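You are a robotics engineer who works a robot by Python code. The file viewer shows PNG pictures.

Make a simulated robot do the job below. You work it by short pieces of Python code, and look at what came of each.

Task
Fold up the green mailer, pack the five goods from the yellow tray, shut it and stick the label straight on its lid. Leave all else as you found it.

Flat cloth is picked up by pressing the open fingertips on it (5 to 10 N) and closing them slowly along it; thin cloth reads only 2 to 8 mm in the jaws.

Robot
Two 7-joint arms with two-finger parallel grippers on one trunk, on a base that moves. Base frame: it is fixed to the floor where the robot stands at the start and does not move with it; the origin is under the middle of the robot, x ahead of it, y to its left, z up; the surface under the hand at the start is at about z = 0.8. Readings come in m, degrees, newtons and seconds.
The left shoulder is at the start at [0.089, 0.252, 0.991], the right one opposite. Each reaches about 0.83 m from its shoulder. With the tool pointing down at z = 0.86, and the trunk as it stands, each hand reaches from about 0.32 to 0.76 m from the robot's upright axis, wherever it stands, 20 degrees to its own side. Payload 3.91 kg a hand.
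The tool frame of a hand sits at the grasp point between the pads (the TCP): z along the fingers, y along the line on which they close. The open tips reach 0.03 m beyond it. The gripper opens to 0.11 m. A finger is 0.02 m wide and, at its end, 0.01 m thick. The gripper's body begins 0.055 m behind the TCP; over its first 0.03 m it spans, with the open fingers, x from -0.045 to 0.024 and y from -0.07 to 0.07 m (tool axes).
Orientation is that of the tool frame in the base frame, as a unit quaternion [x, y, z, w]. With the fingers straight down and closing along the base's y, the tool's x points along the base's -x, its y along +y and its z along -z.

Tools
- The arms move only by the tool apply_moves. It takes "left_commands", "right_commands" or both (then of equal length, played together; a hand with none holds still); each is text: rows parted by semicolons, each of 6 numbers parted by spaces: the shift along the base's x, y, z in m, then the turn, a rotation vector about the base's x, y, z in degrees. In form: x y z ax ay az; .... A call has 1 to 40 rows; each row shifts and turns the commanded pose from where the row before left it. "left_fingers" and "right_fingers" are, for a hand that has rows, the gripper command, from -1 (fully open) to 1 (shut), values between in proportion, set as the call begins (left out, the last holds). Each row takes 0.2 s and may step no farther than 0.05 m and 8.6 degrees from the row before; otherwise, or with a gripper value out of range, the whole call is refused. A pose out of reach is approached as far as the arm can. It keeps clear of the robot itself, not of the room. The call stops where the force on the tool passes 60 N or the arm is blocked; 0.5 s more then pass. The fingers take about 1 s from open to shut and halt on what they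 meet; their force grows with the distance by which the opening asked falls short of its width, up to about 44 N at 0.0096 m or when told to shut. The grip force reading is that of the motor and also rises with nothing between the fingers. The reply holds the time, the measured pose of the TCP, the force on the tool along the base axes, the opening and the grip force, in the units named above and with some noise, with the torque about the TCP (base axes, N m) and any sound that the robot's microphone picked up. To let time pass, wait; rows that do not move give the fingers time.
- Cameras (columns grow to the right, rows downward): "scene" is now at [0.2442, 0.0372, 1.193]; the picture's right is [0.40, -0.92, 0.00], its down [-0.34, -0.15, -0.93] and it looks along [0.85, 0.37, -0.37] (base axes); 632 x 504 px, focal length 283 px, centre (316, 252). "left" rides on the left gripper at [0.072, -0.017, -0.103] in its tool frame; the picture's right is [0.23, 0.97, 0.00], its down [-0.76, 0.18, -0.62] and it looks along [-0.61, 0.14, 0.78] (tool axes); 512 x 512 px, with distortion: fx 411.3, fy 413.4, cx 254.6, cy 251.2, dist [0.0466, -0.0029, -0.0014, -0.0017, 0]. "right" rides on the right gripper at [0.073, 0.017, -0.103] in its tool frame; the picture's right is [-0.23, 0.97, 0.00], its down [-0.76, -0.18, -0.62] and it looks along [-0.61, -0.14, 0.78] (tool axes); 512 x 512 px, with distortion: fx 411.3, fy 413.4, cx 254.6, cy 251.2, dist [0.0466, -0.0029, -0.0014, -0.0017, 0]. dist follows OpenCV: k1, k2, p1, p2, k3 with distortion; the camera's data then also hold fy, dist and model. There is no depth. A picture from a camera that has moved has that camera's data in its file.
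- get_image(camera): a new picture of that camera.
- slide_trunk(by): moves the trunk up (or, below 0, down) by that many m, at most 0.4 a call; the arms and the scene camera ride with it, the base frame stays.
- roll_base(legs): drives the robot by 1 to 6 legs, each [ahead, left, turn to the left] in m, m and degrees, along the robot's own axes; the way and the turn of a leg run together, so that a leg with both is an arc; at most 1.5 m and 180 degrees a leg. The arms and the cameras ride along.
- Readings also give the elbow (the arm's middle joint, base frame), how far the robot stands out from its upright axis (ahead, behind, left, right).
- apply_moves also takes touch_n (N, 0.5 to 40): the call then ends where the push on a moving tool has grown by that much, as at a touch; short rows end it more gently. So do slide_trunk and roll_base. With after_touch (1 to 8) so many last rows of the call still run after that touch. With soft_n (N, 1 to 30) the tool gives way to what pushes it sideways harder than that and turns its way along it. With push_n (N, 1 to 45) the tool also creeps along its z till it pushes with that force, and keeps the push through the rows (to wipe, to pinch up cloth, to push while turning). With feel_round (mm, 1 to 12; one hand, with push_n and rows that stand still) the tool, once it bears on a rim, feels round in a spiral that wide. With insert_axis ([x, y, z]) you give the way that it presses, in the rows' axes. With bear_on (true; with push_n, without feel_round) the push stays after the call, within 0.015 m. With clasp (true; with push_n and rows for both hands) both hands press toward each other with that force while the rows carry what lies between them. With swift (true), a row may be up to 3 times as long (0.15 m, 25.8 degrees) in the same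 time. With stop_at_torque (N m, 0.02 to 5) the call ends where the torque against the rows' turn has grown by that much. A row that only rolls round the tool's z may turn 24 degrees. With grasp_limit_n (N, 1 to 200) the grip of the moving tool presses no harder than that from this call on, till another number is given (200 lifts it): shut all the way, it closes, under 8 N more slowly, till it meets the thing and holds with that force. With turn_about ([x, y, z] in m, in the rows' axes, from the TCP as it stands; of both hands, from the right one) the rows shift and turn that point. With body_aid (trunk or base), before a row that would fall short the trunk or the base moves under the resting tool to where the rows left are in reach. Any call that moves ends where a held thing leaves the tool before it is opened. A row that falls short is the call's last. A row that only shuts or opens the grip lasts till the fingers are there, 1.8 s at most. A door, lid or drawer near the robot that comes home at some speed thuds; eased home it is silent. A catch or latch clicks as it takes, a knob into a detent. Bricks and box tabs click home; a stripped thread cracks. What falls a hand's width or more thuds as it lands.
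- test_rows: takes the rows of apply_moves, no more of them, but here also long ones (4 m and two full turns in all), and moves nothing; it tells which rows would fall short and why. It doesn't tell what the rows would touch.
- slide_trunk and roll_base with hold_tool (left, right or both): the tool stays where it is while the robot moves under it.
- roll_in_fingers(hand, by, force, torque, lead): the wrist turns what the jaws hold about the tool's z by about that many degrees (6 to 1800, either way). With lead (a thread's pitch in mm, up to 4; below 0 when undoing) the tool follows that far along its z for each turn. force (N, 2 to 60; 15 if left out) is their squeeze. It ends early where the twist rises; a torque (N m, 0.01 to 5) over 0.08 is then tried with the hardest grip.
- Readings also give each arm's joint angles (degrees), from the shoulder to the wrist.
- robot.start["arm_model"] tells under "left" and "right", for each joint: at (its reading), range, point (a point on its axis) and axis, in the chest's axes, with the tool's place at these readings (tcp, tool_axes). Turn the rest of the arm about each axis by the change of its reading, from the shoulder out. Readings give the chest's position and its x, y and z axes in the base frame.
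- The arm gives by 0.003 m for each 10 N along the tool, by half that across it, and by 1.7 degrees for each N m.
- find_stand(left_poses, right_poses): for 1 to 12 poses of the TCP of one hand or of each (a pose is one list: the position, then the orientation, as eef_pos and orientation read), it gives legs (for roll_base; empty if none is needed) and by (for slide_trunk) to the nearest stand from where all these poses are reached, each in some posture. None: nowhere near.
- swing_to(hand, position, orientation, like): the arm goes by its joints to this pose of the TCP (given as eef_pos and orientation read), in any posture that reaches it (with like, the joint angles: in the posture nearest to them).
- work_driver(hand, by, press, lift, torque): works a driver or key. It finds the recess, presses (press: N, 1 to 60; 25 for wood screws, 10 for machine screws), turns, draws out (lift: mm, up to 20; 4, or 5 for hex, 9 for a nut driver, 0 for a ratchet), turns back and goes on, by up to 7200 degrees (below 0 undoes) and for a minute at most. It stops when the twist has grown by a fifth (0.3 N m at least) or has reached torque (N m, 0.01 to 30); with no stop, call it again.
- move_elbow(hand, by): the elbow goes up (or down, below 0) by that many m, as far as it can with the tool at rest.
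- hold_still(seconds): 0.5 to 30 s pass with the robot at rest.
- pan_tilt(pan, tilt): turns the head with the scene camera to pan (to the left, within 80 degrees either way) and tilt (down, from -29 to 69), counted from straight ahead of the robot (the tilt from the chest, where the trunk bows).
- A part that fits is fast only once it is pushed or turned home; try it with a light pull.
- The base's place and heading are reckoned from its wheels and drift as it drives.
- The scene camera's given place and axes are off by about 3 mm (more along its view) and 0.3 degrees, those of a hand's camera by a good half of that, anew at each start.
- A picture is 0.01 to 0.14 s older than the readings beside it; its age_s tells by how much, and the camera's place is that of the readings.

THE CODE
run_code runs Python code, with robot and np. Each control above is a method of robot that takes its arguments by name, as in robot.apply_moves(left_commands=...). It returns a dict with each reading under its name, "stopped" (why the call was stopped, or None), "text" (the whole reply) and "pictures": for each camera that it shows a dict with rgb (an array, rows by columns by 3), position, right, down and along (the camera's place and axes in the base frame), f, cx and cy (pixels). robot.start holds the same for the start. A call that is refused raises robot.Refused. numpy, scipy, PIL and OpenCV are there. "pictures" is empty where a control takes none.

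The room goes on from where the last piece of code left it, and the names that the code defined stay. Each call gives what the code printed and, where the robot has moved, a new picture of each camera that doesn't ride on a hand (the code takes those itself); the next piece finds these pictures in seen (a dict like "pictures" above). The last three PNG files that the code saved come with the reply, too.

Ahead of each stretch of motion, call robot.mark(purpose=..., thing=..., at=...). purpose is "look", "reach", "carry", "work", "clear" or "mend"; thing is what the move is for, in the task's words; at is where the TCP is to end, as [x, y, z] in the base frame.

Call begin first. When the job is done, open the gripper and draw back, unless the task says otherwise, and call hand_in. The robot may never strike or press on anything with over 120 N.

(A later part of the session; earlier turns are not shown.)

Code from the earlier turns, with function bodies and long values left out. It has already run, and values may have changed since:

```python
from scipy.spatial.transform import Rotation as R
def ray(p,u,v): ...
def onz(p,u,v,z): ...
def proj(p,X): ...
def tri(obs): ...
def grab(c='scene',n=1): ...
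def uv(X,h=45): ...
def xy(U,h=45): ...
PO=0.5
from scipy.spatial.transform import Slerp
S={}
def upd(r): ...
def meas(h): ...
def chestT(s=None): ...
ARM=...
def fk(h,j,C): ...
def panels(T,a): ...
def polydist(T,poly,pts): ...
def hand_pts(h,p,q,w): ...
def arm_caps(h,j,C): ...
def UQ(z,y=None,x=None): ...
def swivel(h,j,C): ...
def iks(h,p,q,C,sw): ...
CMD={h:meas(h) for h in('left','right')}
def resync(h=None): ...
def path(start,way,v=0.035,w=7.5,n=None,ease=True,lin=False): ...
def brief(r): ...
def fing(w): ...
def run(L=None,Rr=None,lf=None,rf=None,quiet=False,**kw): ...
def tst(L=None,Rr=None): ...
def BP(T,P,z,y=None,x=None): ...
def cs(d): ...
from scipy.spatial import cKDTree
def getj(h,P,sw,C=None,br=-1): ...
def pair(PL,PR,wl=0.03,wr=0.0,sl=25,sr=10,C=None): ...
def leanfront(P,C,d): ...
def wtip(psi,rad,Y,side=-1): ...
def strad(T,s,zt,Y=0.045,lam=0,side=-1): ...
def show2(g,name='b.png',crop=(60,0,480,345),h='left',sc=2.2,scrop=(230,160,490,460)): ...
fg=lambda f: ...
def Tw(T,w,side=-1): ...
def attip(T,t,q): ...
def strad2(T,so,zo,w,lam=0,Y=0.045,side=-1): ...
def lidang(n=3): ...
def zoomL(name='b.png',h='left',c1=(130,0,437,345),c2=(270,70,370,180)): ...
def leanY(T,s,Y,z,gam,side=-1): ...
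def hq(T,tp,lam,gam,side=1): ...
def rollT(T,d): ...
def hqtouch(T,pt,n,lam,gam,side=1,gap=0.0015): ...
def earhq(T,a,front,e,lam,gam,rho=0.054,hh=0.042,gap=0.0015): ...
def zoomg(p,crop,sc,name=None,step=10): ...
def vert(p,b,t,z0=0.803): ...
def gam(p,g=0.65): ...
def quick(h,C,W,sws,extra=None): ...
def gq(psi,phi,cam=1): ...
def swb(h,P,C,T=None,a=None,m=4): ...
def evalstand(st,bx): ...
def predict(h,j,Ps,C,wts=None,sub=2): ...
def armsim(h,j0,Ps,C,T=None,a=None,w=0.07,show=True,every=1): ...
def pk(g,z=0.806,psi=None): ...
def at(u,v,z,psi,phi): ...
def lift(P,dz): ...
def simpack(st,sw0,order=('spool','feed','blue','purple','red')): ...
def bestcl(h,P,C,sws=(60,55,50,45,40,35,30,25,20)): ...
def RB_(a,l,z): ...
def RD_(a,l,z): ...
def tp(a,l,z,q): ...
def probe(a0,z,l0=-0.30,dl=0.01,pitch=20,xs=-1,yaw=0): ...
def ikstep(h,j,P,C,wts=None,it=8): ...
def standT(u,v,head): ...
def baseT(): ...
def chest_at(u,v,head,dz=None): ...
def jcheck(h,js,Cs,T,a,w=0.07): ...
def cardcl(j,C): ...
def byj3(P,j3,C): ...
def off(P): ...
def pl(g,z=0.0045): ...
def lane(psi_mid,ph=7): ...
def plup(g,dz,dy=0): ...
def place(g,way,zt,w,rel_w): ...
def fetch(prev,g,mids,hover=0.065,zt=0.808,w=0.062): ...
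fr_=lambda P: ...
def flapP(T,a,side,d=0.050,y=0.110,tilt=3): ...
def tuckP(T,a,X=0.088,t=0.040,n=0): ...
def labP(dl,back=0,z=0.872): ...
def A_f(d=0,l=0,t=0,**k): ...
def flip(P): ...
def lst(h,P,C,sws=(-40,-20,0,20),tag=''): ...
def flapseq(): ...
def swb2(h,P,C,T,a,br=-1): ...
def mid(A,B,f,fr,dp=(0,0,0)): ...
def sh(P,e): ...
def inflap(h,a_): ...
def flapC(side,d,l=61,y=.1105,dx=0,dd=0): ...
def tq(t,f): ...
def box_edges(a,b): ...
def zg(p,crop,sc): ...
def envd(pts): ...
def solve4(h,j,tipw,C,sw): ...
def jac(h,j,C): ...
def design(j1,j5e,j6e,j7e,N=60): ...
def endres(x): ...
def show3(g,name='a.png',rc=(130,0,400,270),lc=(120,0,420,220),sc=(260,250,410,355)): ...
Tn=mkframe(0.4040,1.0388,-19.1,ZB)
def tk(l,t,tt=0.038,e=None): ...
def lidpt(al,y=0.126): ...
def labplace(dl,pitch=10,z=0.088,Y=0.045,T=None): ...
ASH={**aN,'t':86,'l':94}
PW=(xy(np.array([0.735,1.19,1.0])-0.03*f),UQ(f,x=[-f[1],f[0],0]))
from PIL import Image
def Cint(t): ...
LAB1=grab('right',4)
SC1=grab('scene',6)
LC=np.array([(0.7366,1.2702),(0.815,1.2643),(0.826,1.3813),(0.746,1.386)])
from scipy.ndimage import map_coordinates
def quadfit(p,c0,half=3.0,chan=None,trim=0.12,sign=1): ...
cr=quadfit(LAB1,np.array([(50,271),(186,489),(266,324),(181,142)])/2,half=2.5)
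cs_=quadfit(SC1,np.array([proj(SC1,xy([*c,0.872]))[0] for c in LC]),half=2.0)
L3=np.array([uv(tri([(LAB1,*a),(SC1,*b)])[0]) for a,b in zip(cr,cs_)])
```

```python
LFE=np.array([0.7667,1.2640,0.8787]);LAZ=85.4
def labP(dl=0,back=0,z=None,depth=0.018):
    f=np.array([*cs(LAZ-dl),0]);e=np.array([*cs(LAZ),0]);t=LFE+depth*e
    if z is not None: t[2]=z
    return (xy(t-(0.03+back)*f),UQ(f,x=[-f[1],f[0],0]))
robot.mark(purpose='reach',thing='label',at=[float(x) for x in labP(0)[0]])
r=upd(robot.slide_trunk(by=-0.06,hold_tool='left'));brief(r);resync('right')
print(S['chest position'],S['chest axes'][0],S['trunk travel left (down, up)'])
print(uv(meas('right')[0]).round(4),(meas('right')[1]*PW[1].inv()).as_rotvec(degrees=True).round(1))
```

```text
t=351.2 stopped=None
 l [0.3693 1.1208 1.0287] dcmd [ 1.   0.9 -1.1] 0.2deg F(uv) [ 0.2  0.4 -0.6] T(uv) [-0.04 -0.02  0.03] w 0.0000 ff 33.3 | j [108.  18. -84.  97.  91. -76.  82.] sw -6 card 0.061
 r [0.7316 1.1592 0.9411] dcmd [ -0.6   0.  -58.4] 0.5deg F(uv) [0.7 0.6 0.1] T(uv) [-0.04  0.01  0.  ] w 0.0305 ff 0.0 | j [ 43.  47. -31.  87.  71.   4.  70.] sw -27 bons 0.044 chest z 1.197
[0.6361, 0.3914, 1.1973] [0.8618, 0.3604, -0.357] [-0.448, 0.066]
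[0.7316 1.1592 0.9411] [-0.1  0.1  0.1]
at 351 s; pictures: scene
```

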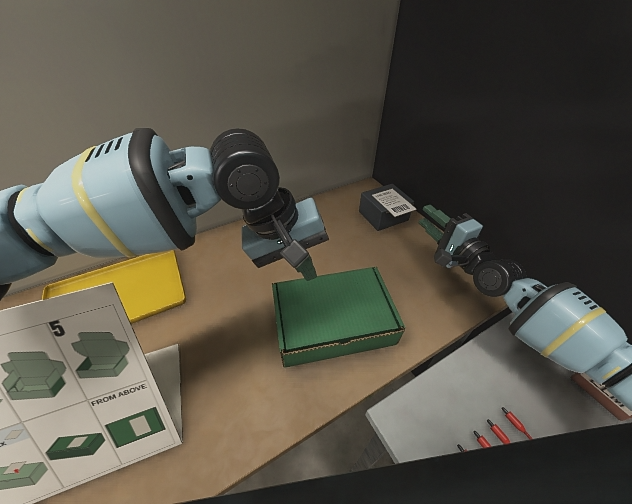

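```python
C=chestT();j0=np.array(S['right_joint angles'],float)
pre=labP(0,0.04)
A1=path(CMD['right'],[pre],v=0.03)
A2=path(pre,[labP(0)],v=0.012)
js,w=armsim('right',j0,A1+A2,C,Tn,ASH,0.03)
for j in js: print(j.round(0),'%.0f'%swivel('right',j,C))
print(tst(None,A1+A2))
LAB2=grab('right',4)
c0=np.array([proj(LAB2,xy(x))[0] for x in L3]);cr2=quadfit(LAB2,c0,half=3);print(c0.round(1),cr2.round(1))
L3b=np.array([uv(tri([(LAB1,*a),(LAB2,*b)])[0]) for a,b in zip(cr,cr2)]);print(L3b.round(4))
print([np.linalg.norm(L3b[i]-L3b[(i+1)%4]).round(4) for i in range(4)])
Image.fromarray(LAB2['rgb']).resize((1024,1024),Image.LANCZOS).save('r.png')
```

```text
n 11 end [ 74.  34. -74.  42.  51.  28. 110.] sw -5 {'Awood': '24@4', 'Agrey': '52@4', 'Akables': '70@0', 'Apots': '46@0', 'Abons': '43@1', 'Hwood': '17@4', 'Hgrey': '65@4', 'mar': '40@10'}
[ 48.  48. -39.  83.  70.   8.  75.] -22
[ 56.  48. -51.  76.  66.  14.  83.] -16
[ 61.  46. -59.  68.  61.  19.  92.] -11
[ 65.  44. -64.  61.  57.  22.  97.] -9
[ 67.  42. -67.  57.  56.  24. 100.] -7
[ 67.  41. -67.  56.  55.  24. 101.] -7
[ 69.  40. -69.  53.  54.  25. 103.] -7
[ 71.  38. -70.  50.  53.  26. 105.] -7
[ 72.  36. -72.  47.  52.  27. 107.] -6
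[ 73.  35. -73.  44.  52.  27. 109.] -5
[ 74.  34. -74.  42.  51.  28. 110.] -5
every row is in reach
[[131.7 109.7]
 [183.4 228. ]
 [201.4 147.7]
 [168.4  50.3]] [[129.9 112. ]
 [182.8 235.3]
 [201.7 153.3]
 [167.3  51.3]]
[[0.731  1.2699 0.8763]
 [0.8054 1.2585 0.8789]
 [0.8146 1.372  0.8791]
 [0.7391 1.383  0.8777]]
[np.float64(0.0753), np.float64(0.1138), np.float64(0.0764), np.float64(0.1134)]
at 351 s; pictures: scene, r.png
```

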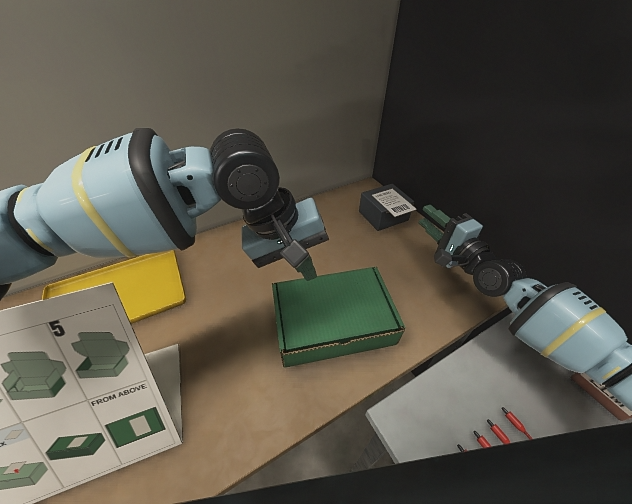

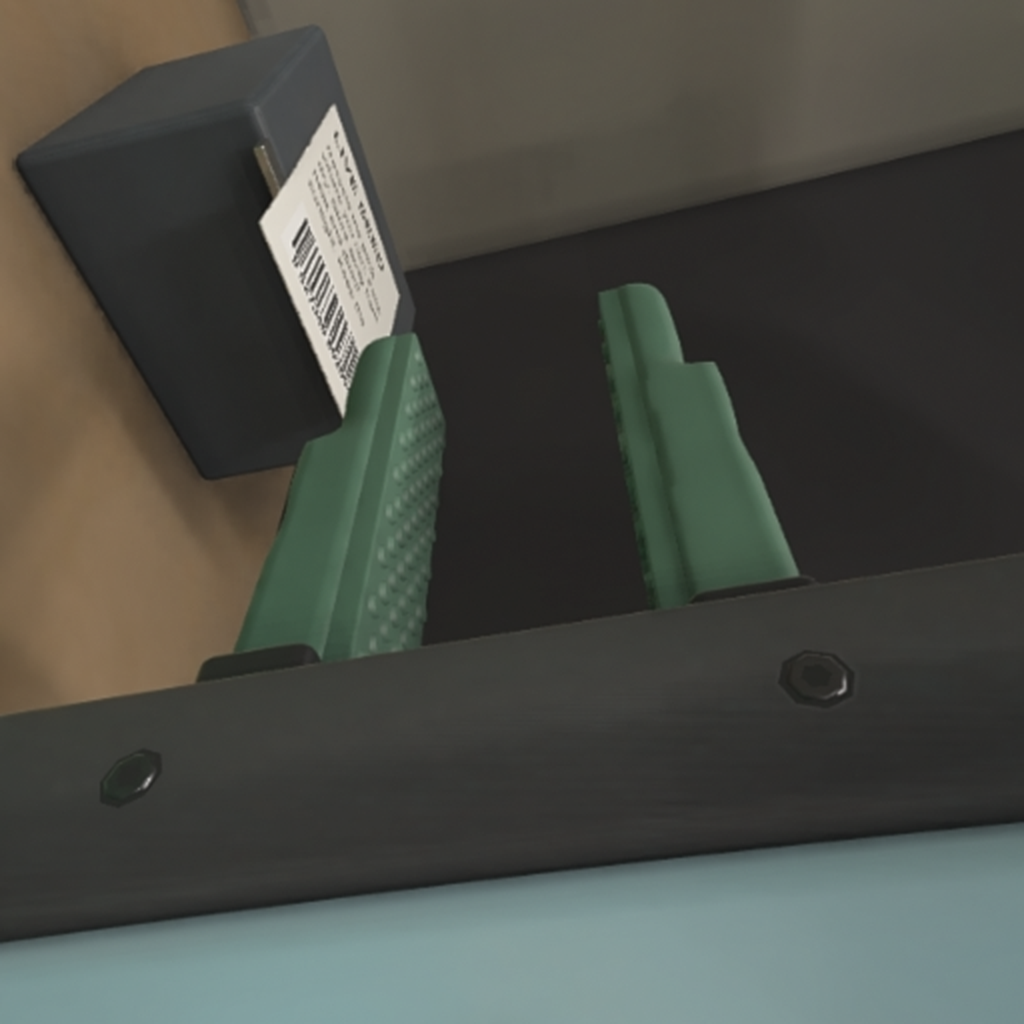

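```python
LFE=np.array([0.7675,1.2645,0.8782])
pre=labP(0,0.036)
A1=path(CMD['right'],[pre],v=0.025)
r=run(None,A1)
LAB3=grab('right',4)
Image.fromarray(LAB3['rgb']).resize((1024,1024),Image.LANCZOS).save('r.png')
print(np.array([proj(LAB3,xy(x))[0] for x in L3]).round(1))
```

```text
t=352.9 stopped=None
 l [0.3696 1.1207 1.0283] dcmd [ 1.3  0.8 -1.5] 0.2deg F(uv) [ 0.4 -0.1  0.1] T(uv) [ 0.   -0.01  0.  ] w 0.0000 ff 33.3 | j [108.  18. -84.  97.  91. -76.  82.] sw -6 card 0.061
 r [0.7625 1.2167 0.8777] dcmd [-1.2  0.1 -0.5] 0.3deg F(uv) [-0.8  0.5  0.3] T(uv) [0.03 0.   0.03] w 0.0305 ff 0.1 | j [ 67.  41. -66.  56.  55.  24. 101.] sw -8 wood 0.022
 EXTRA: right joints allow a turn about the tool's z of: [70.0, -340.0] chest z 1.197
[[237.2  59.9]
 [282.2 235.5]
 [271.5 132.6]
 [243.4   1.3]]
at 353 s; pictures: scene, r.png
```

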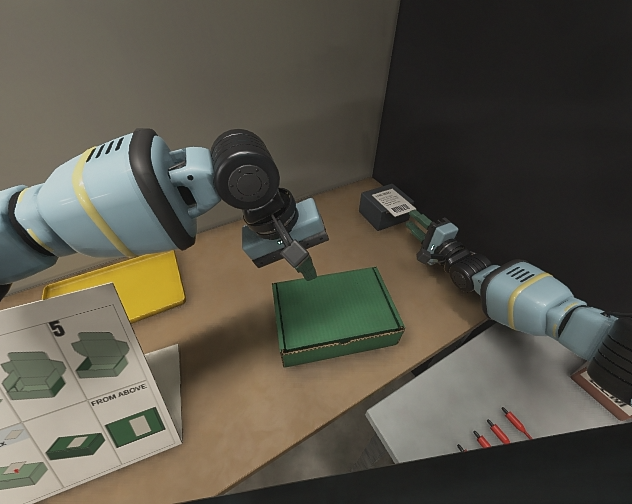

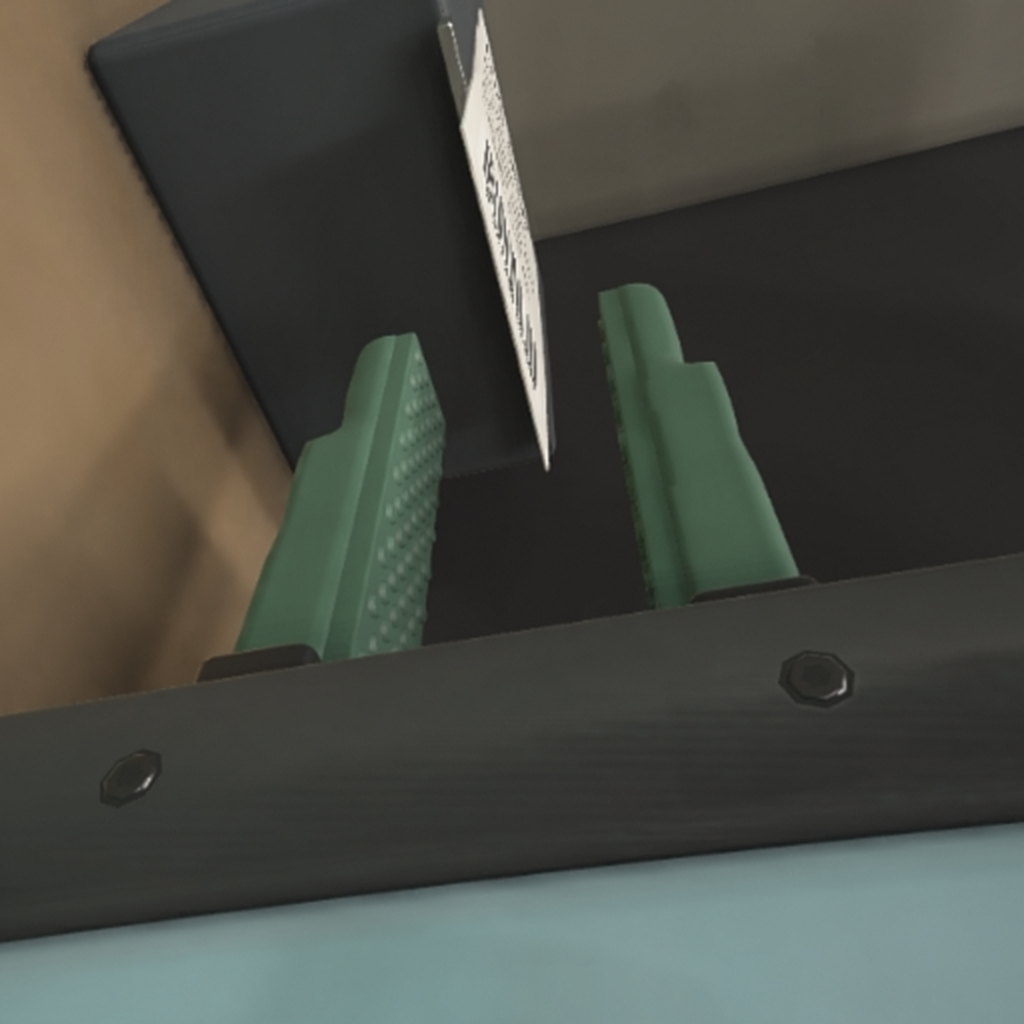

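```python
obs={'FL':[(LAB1,*cr[0]),(LAB2,*cr2[0]),(LAB3,230.5,63)],'FR':[(LAB1,*cr[1]),(LAB3,273.7,236)],'BL':[(LAB1,*cr[3]),(LAB2,*cr2[3]),(LAB3,240.5,4)],
'barL':[(LAB1,133/5,20+390/5),(LAB2,254/2,149/2),(LAB3,440/2,23/2)]}
for k,o in obs.items():
    X,e=tri(o);P=meas('right');print(k,uv(X).round(4),'tool',P[1].inv().apply(X-P[0]).round(4),e)
```

```text
FL [0.7312 1.2705 0.8759] tool [ 0.0357 -0.0019  0.0509] [array([0.5, 0.9]), array([-0.5, -1.1]), array([0.2, 0.2])]
FR [0.8074 1.2649 0.8756] tool [-0.0408 -0.0022  0.0517] [array([0.1, 0.4]), array([-0. , -0.5])]
BL [0.7397 1.3847 0.8771] tool [ 0.0367 -0.0011  0.1654] [array([0.6, 0.9]), array([-0.3, -0.2]), array([-0.1, -0.9])]
barL [0.7208 1.2947 0.8742] tool [ 0.048  -0.0037  0.0743] [array([0.5, 1.2]), array([-0.2, -1.1]), array([-0.1, -0.1])]
at 353 s; pictures: none, as the robot has not moved
```

```python
P=meas('right');q=CMD['right'][1]
G=(P[0]+P[1].apply([-0.0022,-0.0018,0.0380])+np.array([0,0,0.0004]),q)
print(uv(G[0]).round(4))
robot.mark(purpose='reach',thing='label',at=[float(x) for x in G[0]])
r=run(None,path(CMD['right'],[G],v=0.010),rf=fing(0.016),touch_n=6)
if not r['stopped']:
    LAB4=grab('right',2);Image.fromarray(LAB4['rgb']).resize((1024,1024),Image.LANCZOS).save('r.png')
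    print(uv(meas('right')[0]).round(4))
```

```text
[0.7678 1.2544 0.8764]
t=354.9 stopped=None
 l [0.3695 1.1209 1.028 ] dcmd [ 1.2  1.  -1.8] 0.3deg F(uv) [-0.5  0.1  0.6] T(uv) [-0.02 -0.02 -0.03] w 0.0000 ff 34.4 | j [108.  18. -84.  97.  91. -76.  82.] sw -6 card 0.061
 r [0.7695 1.2555 0.8743] dcmd [ 1.6  1.1 -2.1] 0.2deg F(uv) [0.5 0.1 0.2] T(uv) [-0.04 -0.   -0.03] w 0.0158 ff 0.0 | j [ 74.  33. -74.  39.  50.  29. 112.] sw -5 wood 0.019
 EXTRA: right joints allow a turn about the tool's z of: [60.0, -330.0] chest z 1.197
[0.7695 1.2555 0.8743]
at 355 s; pictures: scene, r.png
```

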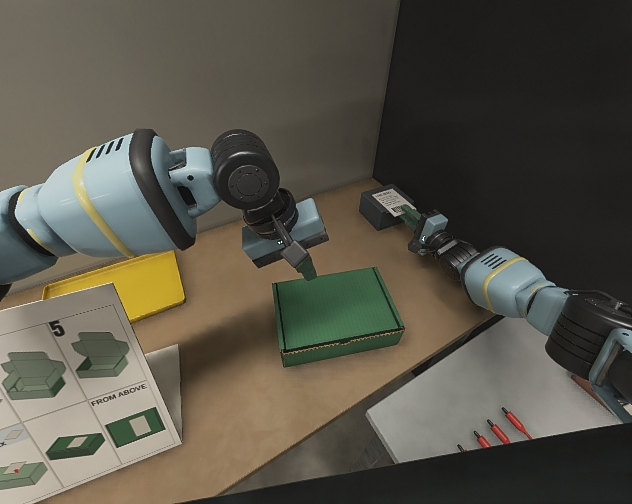

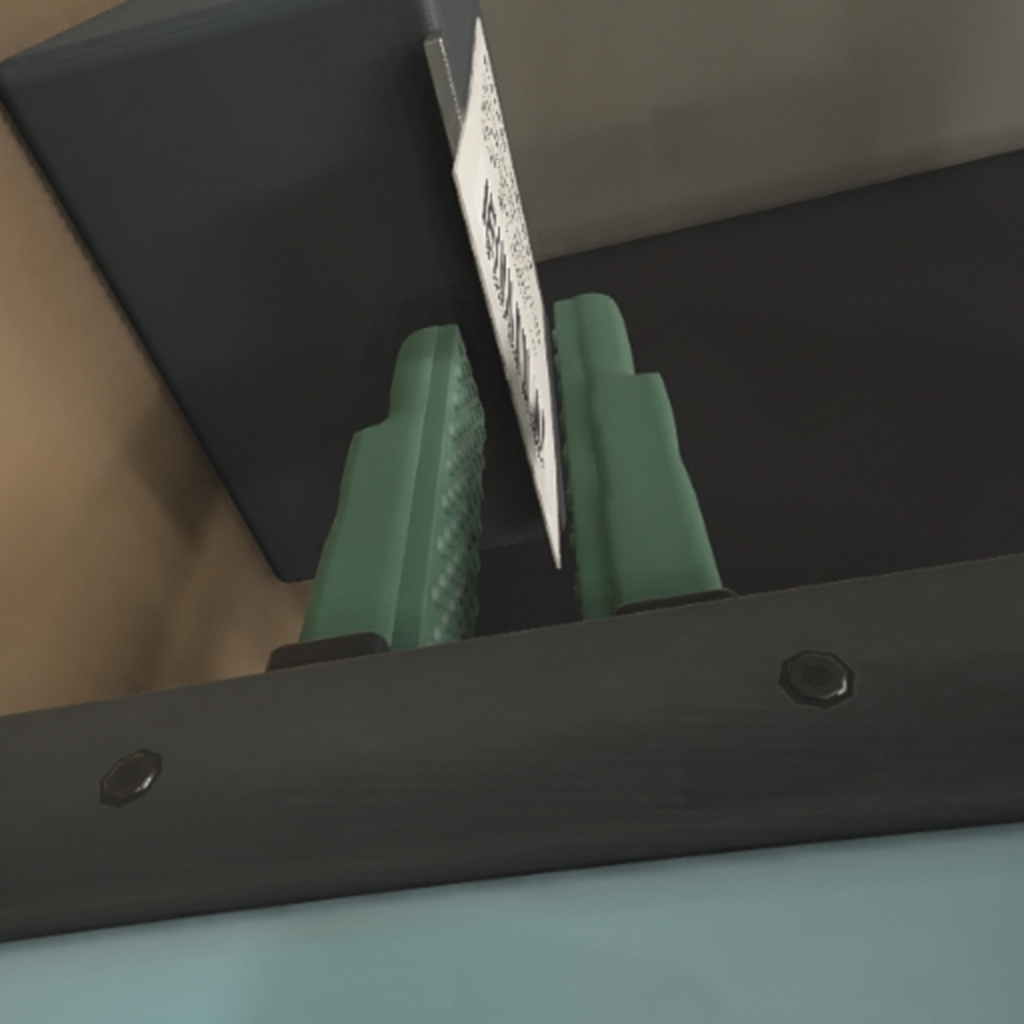

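```python
P=meas('right')
for k,px in(('FL',(226,86.5)),('FR',(279.6,285))):
    X,e=tri(obs[k]+[(LAB4,*px)]);print(k,uv(X).round(4),'tool',P[1].inv().apply(X-P[0]).round(4),e)
robot.mark(purpose='reach',thing='label',at=[float(x) for x in lift(CMD['right'],0.0015)[0]])
G2=lift(CMD['right'],0.0015)
r=run(None,[G2,G2,G2],rf=1)
LAB5=grab('right',2);Image.fromarray(LAB5['rgb']).resize((1024,1024),Image.LANCZOS).save('r.png')
```

```text
FL [0.731  1.2707 0.8759] tool [0.0396 0.0016 0.0119] [array([0.4, 0.5]), array([-0.7, -1.5]), array([-0.1, -0.4]), array([0.8, 2.7])]
FR [0.8074 1.2653 0.8757] tool [-0.037   0.0013  0.0129] [array([ 0.3, -0. ]), array([-0. , -1.1]), array([-0.4,  1.5])]
t=355.6 stopped=None
 l [0.3695 1.1208 1.0281] dcmd [ 1.2  0.8 -1.7] 0.3deg F(uv) [ 0.7 -0.6 -0.1] T(uv) [-0.01 -0.   -0.02] w 0.0000 ff 34.1 | j [108.  18. -84.  97.  91. -76.  82.] sw -6 card 0.061
 r [0.7686 1.2553 0.8762] dcmd [ 0.7  0.9 -1.7] 0.2deg F(uv) [-0.4  0.1  0. ] T(uv) [-0.01  0.02  0.06] w 0.0000 ff 39.8 | j [ 74.  33. -74.  40.  50.  29. 112.] sw -5 wood 0.020
 EXTRA: right joints allow a turn about the tool's z of: [60.0, -330.0] chest z 1.197
at 356 s; pictures: scene, r.png
```

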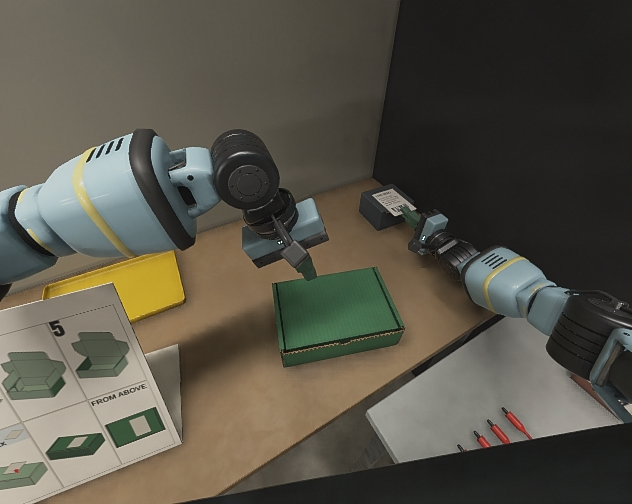

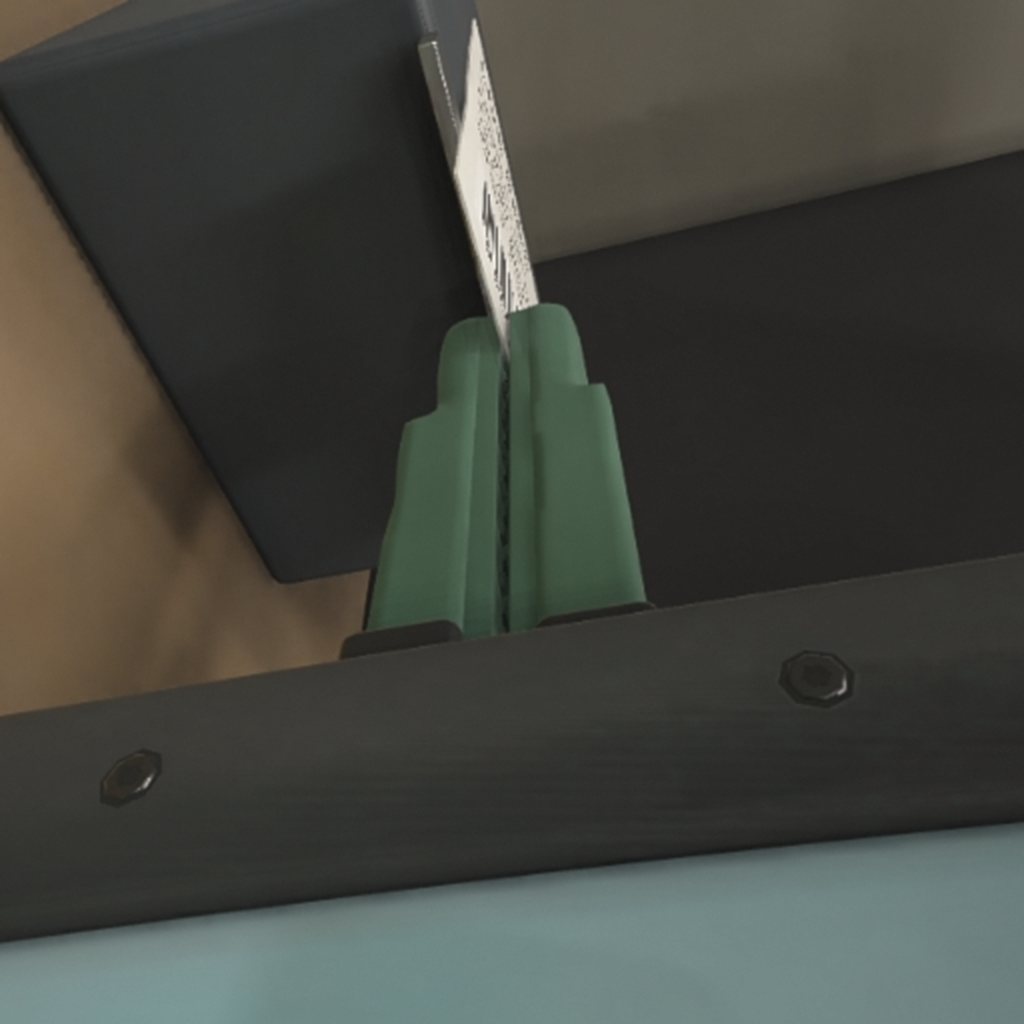

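```python
f=CMD['right'][1].apply([0,0,1])
P1=(CMD['right'][0]-0.022*f+np.array([0,0,0.018]),CMD['right'][1])
robot.mark(purpose='carry',thing='label',at=[float(x) for x in labplace(0,8,0.11,0.045)[0]])
r=run(None,path(CMD['right'],[P1],v=0.007),touch_n=15)
print(r['text'][-400:])
LAB6=grab('right',3);Image.fromarray(LAB6['rgb']).resize((1024,1024),Image.LANCZOS).save('r.png')
```

```text
t=357.4 stopped=None
 l [0.3695 1.1208 1.028 ] dcmd [ 1.1  0.9 -1.8] 0.3deg F(uv) [-0.1 -0.1 -0.3] T(uv) [-0.01 -0.    0.  ] w 0.0000 ff 33.6 | j [108.  18. -84.  97.  91. -76.  82.] sw -6 card 0.061
 r [0.7669 1.2324 0.894 ] dcmd [ 0.8 -0.1 -1.9] 0.4deg F(uv) [0. 0. 0.] T(uv) [-0.01 -0.   -0.02] w 0.0000 ff 40.0 | j [ 70.  40. -67.  54.  54.  23. 103.] sw -9 wood 0.038
 EXTRA: right joints allow a turn about the tool's z of: [70.0, -340.0] chest z 1.197
, 103.2]
right_elbow: [1.0215, 0.0706, 1.0195]
right joints allow a turn about the tool's z of: [70.0, -340.0]
trunk travel left (down, up): [-0.448, 0.066]
robot x, y, heading: [0.6126, 0.3774, 22.8]
stands out: [0.753, 0.28, 0.387, 0.519]
chest position: [0.6361, 0.3914, 1.1973]
chest axes: [[0.8618, 0.3604, -0.3569], [-0.3858, 0.9226, 0.0], [0.3293, 0.1377, 0.9341]]
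head pan, tilt: [-8.0, 45.9]
at 357 s; pictures: scene, r.png
```

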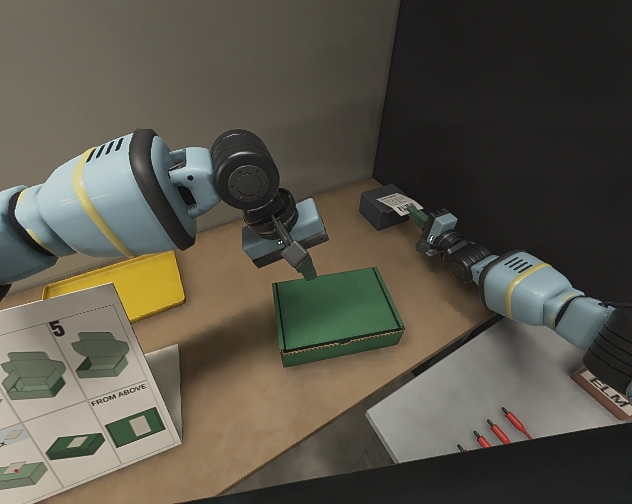

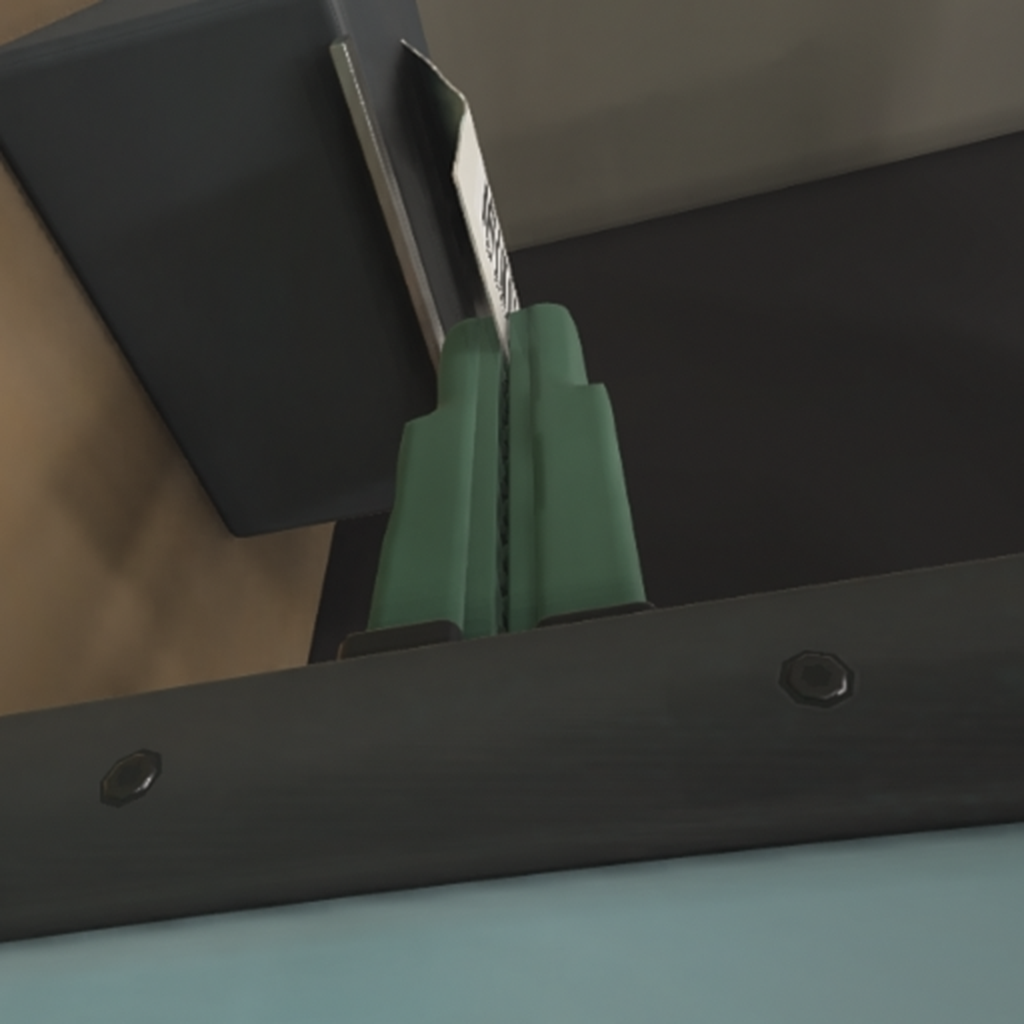

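```python
def onplane_tool(p,px,P,x=0.0396):
    o,d=ray(p,*px);o=P[1].inv().apply(o-P[0]);d=P[1].inv().apply(d);return o+d*(x-o[0])/d[0]
P=meas('right')
Image.fromarray(LAB6['rgb']).crop((185,5,275,185)).resize((90*7,180*7),Image.BICUBIC).save('r.png')
for px in((226,86.5),(233.5,51),(220,35),(201,20.3)): print(onplane_tool(LAB6,px,P).round(4))
```

```text
[ 0.0396 -0.0004  0.0119]
[0.0396 0.0002 0.0483]
[ 0.0396 -0.0066  0.0794]
[ 0.0396 -0.0192  0.1245]
at 357 s; pictures: r.png
```

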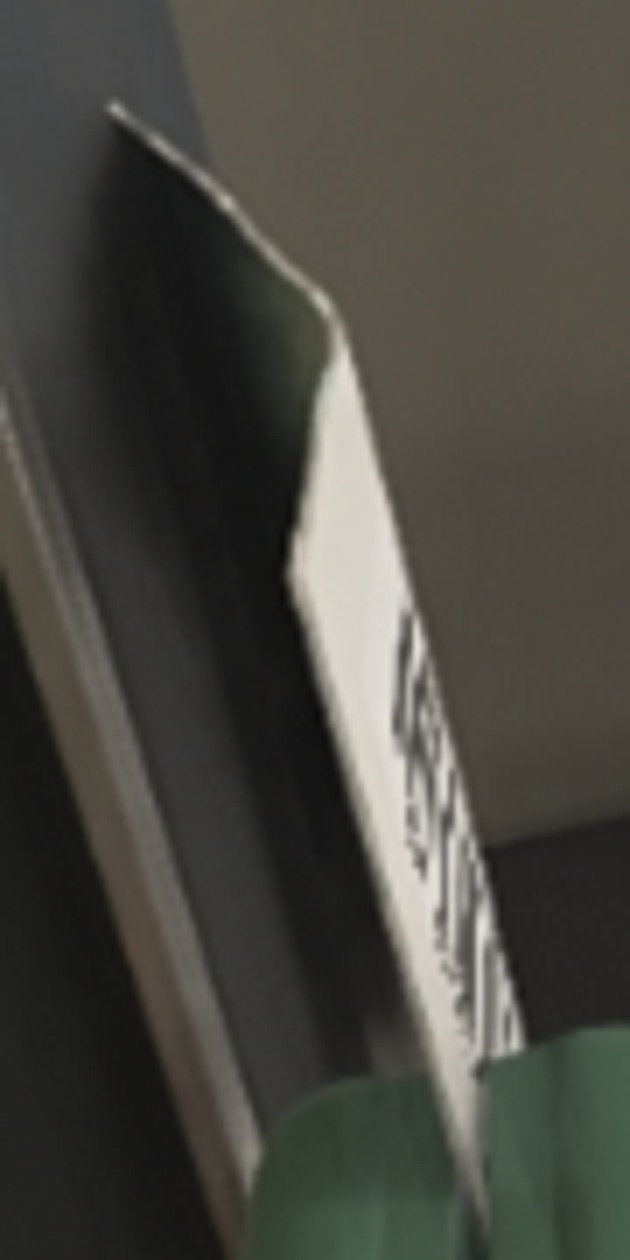

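```python
Cl=chestT();Ch=chest_at(0.166,0.700,22.8,None);j0=np.array(S['right_joint angles'],float)
def LP(X=0.014,Y=0.047,z=0.088,pitch=8,yaw=0,T=None):
    T=Tn if T is None else T
    Rm=R.from_euler('z',yaw,degrees=True)*R.from_euler('x',-pitch,degrees=True);f=Rm.apply([0,1,0]);x=Rm.apply([-1,0,0]);return BP(T,np.array([X,Y,z])-0.03*f,f,x=x)
for pitch in(0,5,8,12,16):
    P=LP(pitch=pitch);hp=hand_pts('right',*P,0.001);Ti=np.linalg.inv(Tn);out=[]
    for k in hp:
        B=hp[k]@Ti[:3,:3].T+Ti[:3,3]
        m=B[:,1]>-0.008
        out.append('%s zmin %.4f overlid %s'%(k,B[:,2].min(),'%.4f'%B[m,2].min() if m.any() else '-'))
    print(pitch,out)
    print('   low',swb2('right',P,Cl,Tn,ASH,1),' high',swb2('right',P,Ch,Tn,ASH,1))
```

```text
0 ['fp zmin 0.0885 overlid 0.0885', 'fm zmin 0.0735 overlid 0.0735', 'body zmin 0.0260 overlid -', 'cam zmin 0.0781 overlid -', 'wrist zmin 0.0322 overlid -']
   low kkkkkk6|6|6.....  high kkkk###|6|63....
5 ['fp zmin 0.0885 overlid 0.0885', 'fm zmin 0.0762 overlid 0.0762', 'body zmin 0.0336 overlid -', 'cam zmin 0.0907 overlid -', 'wrist zmin 0.0512 overlid -']
   low kkkk#56|6|6.....  high k#####5|5|55....
8 ['fp zmin 0.0885 overlid 0.0885', 'fm zmin 0.0776 overlid 0.0776', 'body zmin 0.0384 overlid -', 'cam zmin 0.0983 overlid -', 'wrist zmin 0.0627 overlid -']
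   low kkk#555|5|65....  high #####55|5|55....
12 ['fp zmin 0.0885 overlid 0.0885', 'fm zmin 0.0777 overlid 0.0777', 'body zmin 0.0450 overlid -', 'cam zmin 0.1084 overlid -', 'wrist zmin 0.0782 overlid -']
   low kkk5555|5|5.....  high ####555|5|55....
16 ['fp zmin 0.0885 overlid 0.0885', 'fm zmin 0.0779 overlid 0.0779', 'body zmin 0.0518 overlid -', 'cam zmin 0.1183 overlid -', 'wrist zmin 0.0922 overlid -']
   low kkk5555|5|......  high 5555555|5|5.....
at 357 s; pictures: none, as the robot has not moved
```

```python
Image.fromarray((255*(LAB6['rgb']/255.)**0.7).astype(np.uint8)).crop((165,140,335,330)).resize((170*6,190*6),Image.BICUBIC).save('r.png')
for nm,px in(('tipin',(507,313)),('tipout',(565,306)),('tipout2',(577,335)),('step_in',(587,384)),('step_out',(607,385)),('mid',(618,470)),('base',(646,602)),('l tip',(455,322)),('l tip2',(441,350)),('l step in',(436,413)),('l step out',(406,421)),('l mid',(395,505)),('l base',(370,630))):
    print(nm,onplane_tool(LAB6,np.array(px)/2,P:=meas('right'),x=0.010).round(4),onplane_tool(LAB6,np.array(px)/2,P,x=0.006).round(4))
hov=LP(z=0.125,Y=0.052,pitch=8)
W1=(xy(np.array([0.72,1.14,0.97])),CMD['right'][1])
for nm,Cc in(('low',Cl),('high',Ch)):
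    jj=j0 if nm=='low' else getj('right',W1,-15,Ch,1)
    A=path(CMD['right'] if nm=='low' else W1,([W1] if nm=='low' else [])+[LP(X=0.14,Y=0.04,z=0.16,pitch=6,yaw=3),hov],v=0.04)+path(hov,[LP()],v=0.01)
    js,w=armsim('right',jj,A,Cc,Tn,ASH,0.001)
    for j in js[::2]: print('    ',j.round(0),'%.0f'%swivel('right',j,Cc))
print(ARM['right']['rng'].T)
```

```text
tipin [0.01   0.0001 0.0301] [ 0.006  -0.0009  0.0387]
tipout [0.01   0.0102 0.028 ] [0.006  0.0099 0.0364]
tipout2 [0.01   0.0116 0.017 ] [0.006  0.0113 0.0246]
step_in [0.01   0.0121 0.0017] [0.006  0.0119 0.0084]
step_out [0.01   0.0148 0.0003] [0.006  0.0148 0.0069]
mid [ 0.01    0.0144 -0.0198] [ 0.006   0.0143 -0.0145]
base [ 0.01    0.0149 -0.0426] [ 0.006   0.0149 -0.0387]
l tip [ 0.01   -0.0093  0.031 ] [ 0.006  -0.0109  0.0396]
l tip2 [ 0.01   -0.0112  0.0217] [ 0.006  -0.0129  0.0297]
l step in [ 0.01   -0.0107  0.0021] [ 0.006  -0.0123  0.0088]
l step out [ 0.01   -0.0153  0.0015] [ 0.006  -0.0172  0.0082]
l mid [ 0.01   -0.0147 -0.0185] [ 0.006  -0.0166 -0.0131]
l base [ 0.01   -0.015  -0.0401] [ 0.006  -0.017  -0.0361]
  n 21 end [ -7. -20. -14. 124. -12. -17.  78.] sw -129 {'Awood': '55@0', 'Agrey': '-6@8', 'Akables': '-25@8', 'Apots': '53@3', 'Abons': '43@2', 'Hwood': '40@20', 'Hgrey': '45@20', 'Hkables': '69@20', 'Hbox': '37@20', 'Fbox': '6@20', 'mar': '1@13'}
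     [ 67.  44. -62.  62.  56.  19.  98.] -11
     [ 46.  48. -32.  87.  68.   2.  75.] -27
     [ 27.  35.  -6. 103.  55. -15.  72.] -48
     [ 14.  20.   5. 121.  37. -27.  77.] -65
     [  4.   5.   5. 135.  22. -34.  77.] -81
     [ -3.  -5.  -0. 140.  12. -34.  75.] -97
     [ -6. -18. -10. 136.  -0. -28.  70.] -121
     [ -6. -22. -16. 129. -13. -24.  76.] -129
     [ -6. -21. -15. 127. -13. -21.  77.] -129
     [ -7. -21. -14. 125. -13. -18.  77.] -129
     [ -7. -20. -14. 124. -12. -17.  78.] -129
  n 17 end [ 18.  27. -60. 108. 120.  58.  -4.] sw -54 {'Agrey': '60@16', 'Akables': '41@16', 'Abons': '69@0', 'Hwood': '40@16', 'Hgrey': '45@16', 'Hkables': '69@16', 'Hbox': '37@16', 'Fbox': '6@16', 'mar': '18@6'}
     [ 30.  46. -36.  86.  84.   9.  57.] -25
     [ 23.  55. -44. 108. 125.  29.  17.] -15
     [ 18.  55. -48. 120. 130.  44.   7.] -17
     [ 15.  51. -51. 126. 130.  53.  -0.] -25
     [ 18.  37. -56. 121. 128.  59.  -9.] -44
     [ 20.  28. -59. 114. 126.  61. -11.] -53
     [ 19.  27. -59. 112. 124.  60.  -9.] -53
     [ 19.  27. -60. 110. 122.  59.  -6.] -54
     [ 18.  27. -60. 108. 120.  58.  -4.] -54
[[ -66.  -23. -147.    2. -164. -115. -172.]
 [ 170.  147.  147.  144.  164.  115.  172.]]
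at 357 s; pictures: r.png
```

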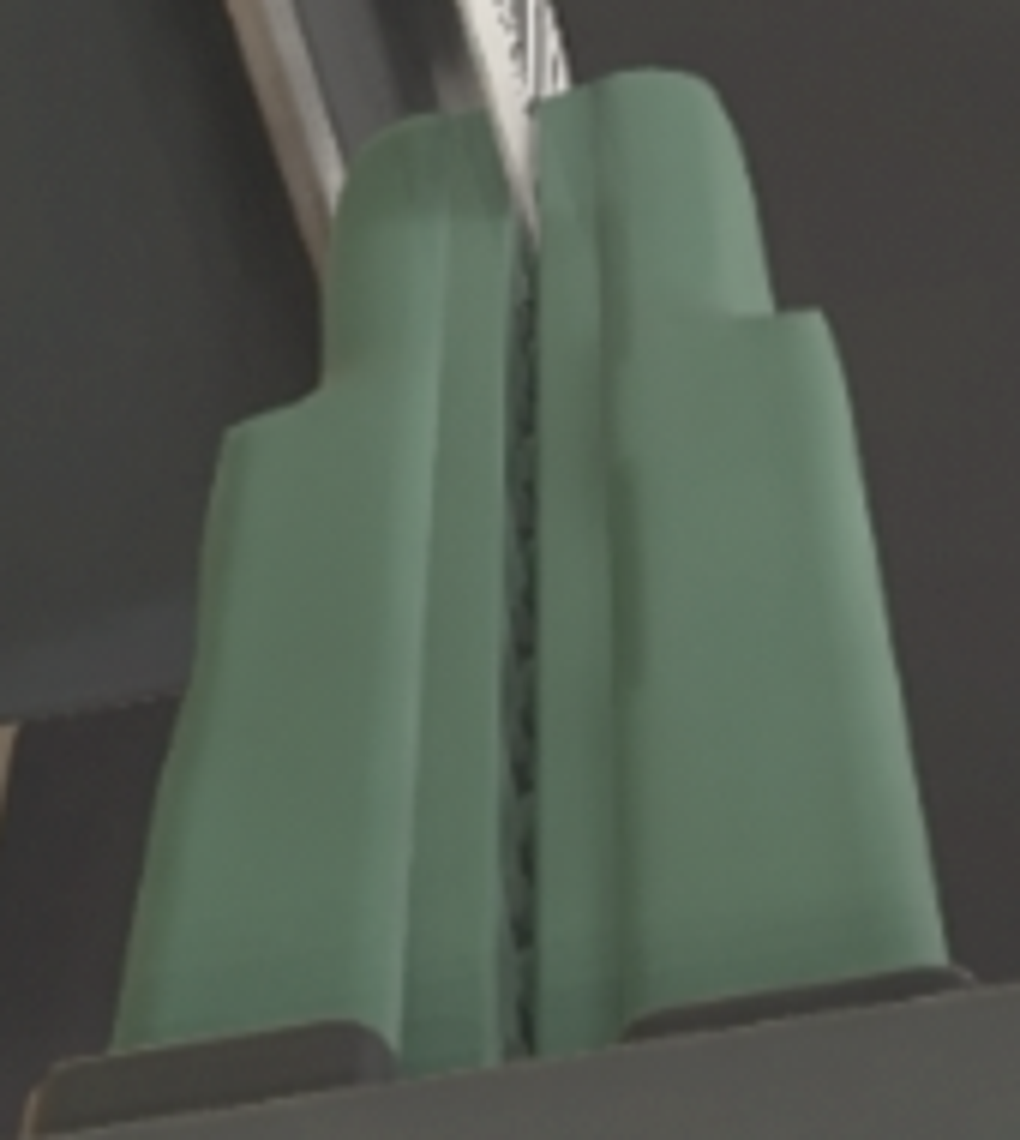

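```python
for nm,Cc in(('low',Cl),('mid',Cint(0.5)),('high',Ch)):
    if nm=='mid':
        Cc=np.eye(4);Cc[:3,:3]=Slerp([0,1],R.from_matrix([Cl[:3,:3],Ch[:3,:3]]))(0.5).as_matrix();Cc[:3,3]=(Cl[:3,3]+Ch[:3,3])/2
    for pn,P in(('hov',LP(z=0.125,Y=0.052,pitch=6)),('out',LP(Y=0.018,pitch=6))):
        for sw in(-45,-30,-15,0):
            so=[j for j in iks('right',*P,Cc,sw) if j[5]>0 and j[1]<100]
            if so:
                j=so[0];c,rr=arm_caps('right',j,Cc);d={k:int((v-rr).min()*1000) for k,v in envd(c).items() if (v-rr).min()<0.08}
                Cinv=np.linalg.inv(Cc);cw=c@Cinv[:3,:3].T+Cinv[:3,3]
                print(nm,pn,sw,j.round(0),d,'wrist in chest',cw[-1].round(2))
```

```text
low hov -45 [ 40.  34. -70. 128. 129.  75. -13.] {'grey': 46, 'kables': 27} wrist in chest [ 0.29 -0.12 -0.16]
low hov -30 [ 56.  36. -86. 128. 133.  85.  -4.] {'grey': 79, 'kables': 60, 'pots': 76} wrist in chest [ 0.29 -0.12 -0.16]
low hov -15 [  72.   35. -103.  128.  139.   95.    6.] {} wrist in chest [ 0.29 -0.12 -0.16]
low hov 0 [  86.   31. -118.  128.  147.  103.   18.] {} wrist in chest [ 0.29 -0.12 -0.16]
low out -45 [ 39.  36. -77. 126. 122.  78.  -5.] {'grey': 41, 'kables': 22} wrist in chest [ 0.27 -0.12 -0.2 ]
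low out -30 [ 55.  37. -94. 126. 127.  89.   2.] {'grey': 55, 'kables': 36, 'pots': 76} wrist in chest [ 0.27 -0.12 -0.2 ]
low out -15 [  70.   34. -111.  126.  134.  100.   11.] {'grey': 62, 'kables': 49} wrist in chest [ 0.27 -0.12 -0.2 ]
low out 0 [  83.   28. -125.  126.  142.  109.   22.] {'grey': 62, 'kables': 52} wrist in chest [ 0.27 -0.12 -0.2 ]
mid hov -45 [ 33.  32. -68. 121. 127.  70.  -9.] {'grey': 72, 'kables': 53} wrist in chest [ 0.29 -0.12 -0.21]
mid hov -30 [ 48.  35. -85. 121. 132.  81.   0.] {'kables': 69} wrist in chest [ 0.29 -0.12 -0.21]
mid hov -15 [  63.   35. -102.  121.  138.   90.   10.] {} wrist in chest [ 0.29 -0.12 -0.21]
mid hov 0 [  77.   30. -118.  121.  145.   99.   20.] {} wrist in chest [ 0.29 -0.12 -0.21]
mid out -45 [ 31.  34. -75. 118. 120.  73.  -1.] {'grey': 51, 'kables': 32} wrist in chest [ 0.27 -0.12 -0.25]
mid out -30 [ 46.  35. -92. 118. 126.  84.   6.] {'grey': 62, 'kables': 44} wrist in chest [ 0.27 -0.12 -0.25]
mid out -15 [  61.   33. -109.  118.  133.   94.   15.] {'grey': 62, 'kables': 52} wrist in chest [ 0.27 -0.12 -0.25]
mid out 0 [  74.   28. -124.  118.  141.  103.   24.] {'grey': 62, 'kables': 52} wrist in chest [ 0.27 -0.12 -0.25]
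high hov -45 [ 26.  31. -67. 113. 125.  66.  -4.] {'kables': 65} wrist in chest [ 0.29 -0.12 -0.27]
high hov -30 [ 40.  34. -84. 113. 130.  76.   4.] {'kables': 79} wrist in chest [ 0.29 -0.12 -0.27]
high hov -15 [  55.   33. -100.  113.  136.   85.   13.] {} wrist in chest [ 0.29 -0.12 -0.27]
high hov 0 [  68.   29. -116.  113.  143.   94.   23.] {} wrist in chest [ 0.29 -0.12 -0.27]
high out -45 [ 24.  32. -73. 111. 118.  68.   3.] {'grey': 61, 'kables': 42} wrist in chest [ 0.26 -0.12 -0.31]
high out -30 [ 38.  34. -90. 111. 124.  79.  10.] {'grey': 62, 'kables': 51} wrist in chest [ 0.26 -0.12 -0.31]
high out -15 [  52.   32. -106.  111.  131.   89.   18.] {'grey': 62, 'kables': 52} wrist in chest [ 0.26 -0.12 -0.31]
high out 0 [  65.   27. -122.  111.  140.   98.   27.] {'grey': 62, 'kables': 52} wrist in chest [ 0.26 -0.12 -0.31]
at 357 s; pictures: none, as the robot has not moved
```

```python
LABT=np.array([[x,y,z] for x in(0.0396,0.0013,-0.037) for y,z in((0,0.012),(0,0.05),(-0.008,0.087),(-0.02,0.1245))])
def swingcheck(jA,jB,Cc,jl=None):
    js=[jA+(jB-jA)*t for t in np.linspace(0,1,21)];jcheck('right',js,[Cc]*21,Tn,ASH,0.001)
    for j in js[::2]:
        p_,r_,_,_=fk('right',j,Cc);Lp=LABT@r_.T+p_;P=(p_,R.from_matrix(r_))
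        print('   tcp',uv(p_).round(3),'far',uv(Lp[7]).round(3),'up %.2f'%r_[2,1],'pitch %.0f'%np.degrees(np.arcsin(-r_[2,2])),'lab',{k:int(v.min()*1000) for k,v in envd(Lp).items() if v.min()<0.06},'box %.0f'%(1000*min(polydist(Tp,poly,Lp).min() for Tp,poly in panels(Tn,ASH).values())),
          'left %.0f'%(1000*cKDTree(np.vstack(list(hand_pts('left',*CMD['left'],0).values()))).query(np.vstack([Lp]+list(hand_pts('right',*P,0).values())))[0].min()))
hov=LP(z=0.135,Y=0.050,pitch=6)
f=CMD['right'][1].apply([0,0,1]);W0=(CMD['right'][0]-0.03*f+np.array([0,0,0.05]),CMD['right'][1])
A=path(CMD['right'],[W0],v=0.03);js,_=armsim('right',j0,A,Cl,Tn,ASH,0.001)
swingcheck(js[-1],getj('right',hov,-15,Cl,1),Cl)
for nm,Cc in(('low',Cl),('high',Ch)):
    jl=np.array(S['left_joint angles'],float) if nm=='low' else np.array([92.3,15.7,-89.3,86.7,89.6,-69.5,73.0])
    for lam,gam_ in((-20,0),(-20,-8),(-10,-8),(-30,-8)):
        Ps=[hq(Tn,(0.014,0.123,0.074),lam,gam_),hq(Tn,(0.014,0.085,0.074),lam,gam_),hq(Tn,(0.014,0.047,0.074),lam,gam_)]
        print(nm,lam,gam_,end='');armsim('left',jl,path(CMD['left'],[lift(Ps[0],0.03)]+Ps),Cc,Tn,ASH,0.0)
        print('      pair',pair(Ps[0],LP(pitch=6),0,0,0,-15,Cc))
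```

```text
n 2 end [ 63.  49. -55.  72.  60.  12.  93.] sw -14 {'Awood': '66@0', 'Abons': '47@1', 'Hwood': '59@0', 'mar': '62@0'}
right {'Awood': '77@9', 'Agrey': '85@15', 'Akables': '85@17', 'Awall': '81@0', 'Apots': '74@0', 'Abons': '47@0', 'Hwood': '78@8', 'Hgrey': '88@15', 'Hwall': '81@0', 'Hlab': '67@0', 'Abox': '3@10', 'Hbox': '3@9'}
   tcp [0.764 1.203 0.946] far [0.772 1.327 0.926] up 1.00 pitch 0 lab {'lab': 45} box 184 left 257
   tcp [0.698 1.213 0.968] far [0.694 1.339 0.965] up 0.99 pitch -8 lab {} box 148 left 203
   tcp [0.64  1.213 0.988] far [0.63  1.338 1.001] up 0.96 pitch -15 lab {} box 139 left 153
   tcp [0.593 1.205 1.003] far [0.582 1.328 1.03 ] up 0.93 pitch -21 lab {} box 144 left 109
   tcp [0.554 1.193 1.014] far [0.547 1.314 1.049] up 0.90 pitch -25 lab {} box 150 left 72
   tcp [0.523 1.178 1.017] far [0.524 1.298 1.054] up 0.88 pitch -26 lab {} box 145 left 42
   tcp [0.498 1.16  1.012] far [0.508 1.281 1.046] up 0.89 pitch -24 lab {} box 136 left 30
   tcp [0.476 1.14  1.001] far [0.496 1.263 1.024] up 0.92 pitch -19 lab {} box 122 left 41
   tcp [0.457 1.117 0.983] far [0.484 1.239 0.991] up 0.96 pitch -12 lab {} box 105 left 36
   tcp [0.439 1.088 0.962] far [0.473 1.209 0.95 ] up 0.99 pitch -4 lab {} box 74 left 42
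   tcp [0.424 1.053 0.94 ] far [0.462 1.169 0.907] up 0.99 pitch 6 lab {} box 33 left 71
low -20 0  n 9 end [ 98.   8. -92.  88.  79. -66.  84.] sw -6 {'Acard': '15@8', 'Hbox': '60@5', 'Fbox': '0@8', 'mar': '26@4'}
      pair (0.065, True, True)
low -20 -8  n 9 end [ 96.   6. -90.  80.  89. -69.  74.] sw -8 {'Acard': '14@8', 'Hbox': '53@6', 'Fbox': '0@7', 'mar': '23@4'}
      pair (0.067, True, True)
low -10 -8  n 9 end [100.  -0. -92.  74.  90. -77.  76.] sw -5 {'Acard': '28@8', 'Hbox': '67@6', 'Fbox': '0@7', 'mar': '16@4'}
      pair (0.067, True, True)
low -30 -8  n 9 end [ 92.  12. -87.  85.  88. -61.  70.] sw -12 {'Acard': '-1@6', 'Hbox': '38@6', 'Fbox': '0@7', 'mar': '29@4'}
      pair (0.067, True, True)
high -20 0  n 9 end [ 82.   4. -96.  74.  81. -59.  73.] sw -4 {'Hbox': '60@5', 'Fbox': '0@8', 'mar': '20@5'}
      pair (0.065, True, True)
high -20 -8  n 9 end [ 80.   2. -93.  65.  91. -64.  62.] sw -7 {'Hbox': '53@6', 'Fbox': '0@7', 'mar': '13@5'}
      pair (0.067, True, True)
high -10 -8  n 9 end [ 113.  -22. -146.    3.  163. -114.   29.] sw -119 {'Hbox': '67@6', 'Fbox': '0@7', 'mar': '1@4', 'err': '-3115@8'}
      pair (0.067, False, True)
high -30 -8  n 9 end [ 77.   7. -90.  70.  92. -57.  57.] sw -11 {'Acard': '45@8', 'Hbox': '38@6', 'Fbox': '0@7', 'mar': '20@5'}
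      pair (0.067, True, True)
at 357 s; pictures: none, as the robot has not moved
```

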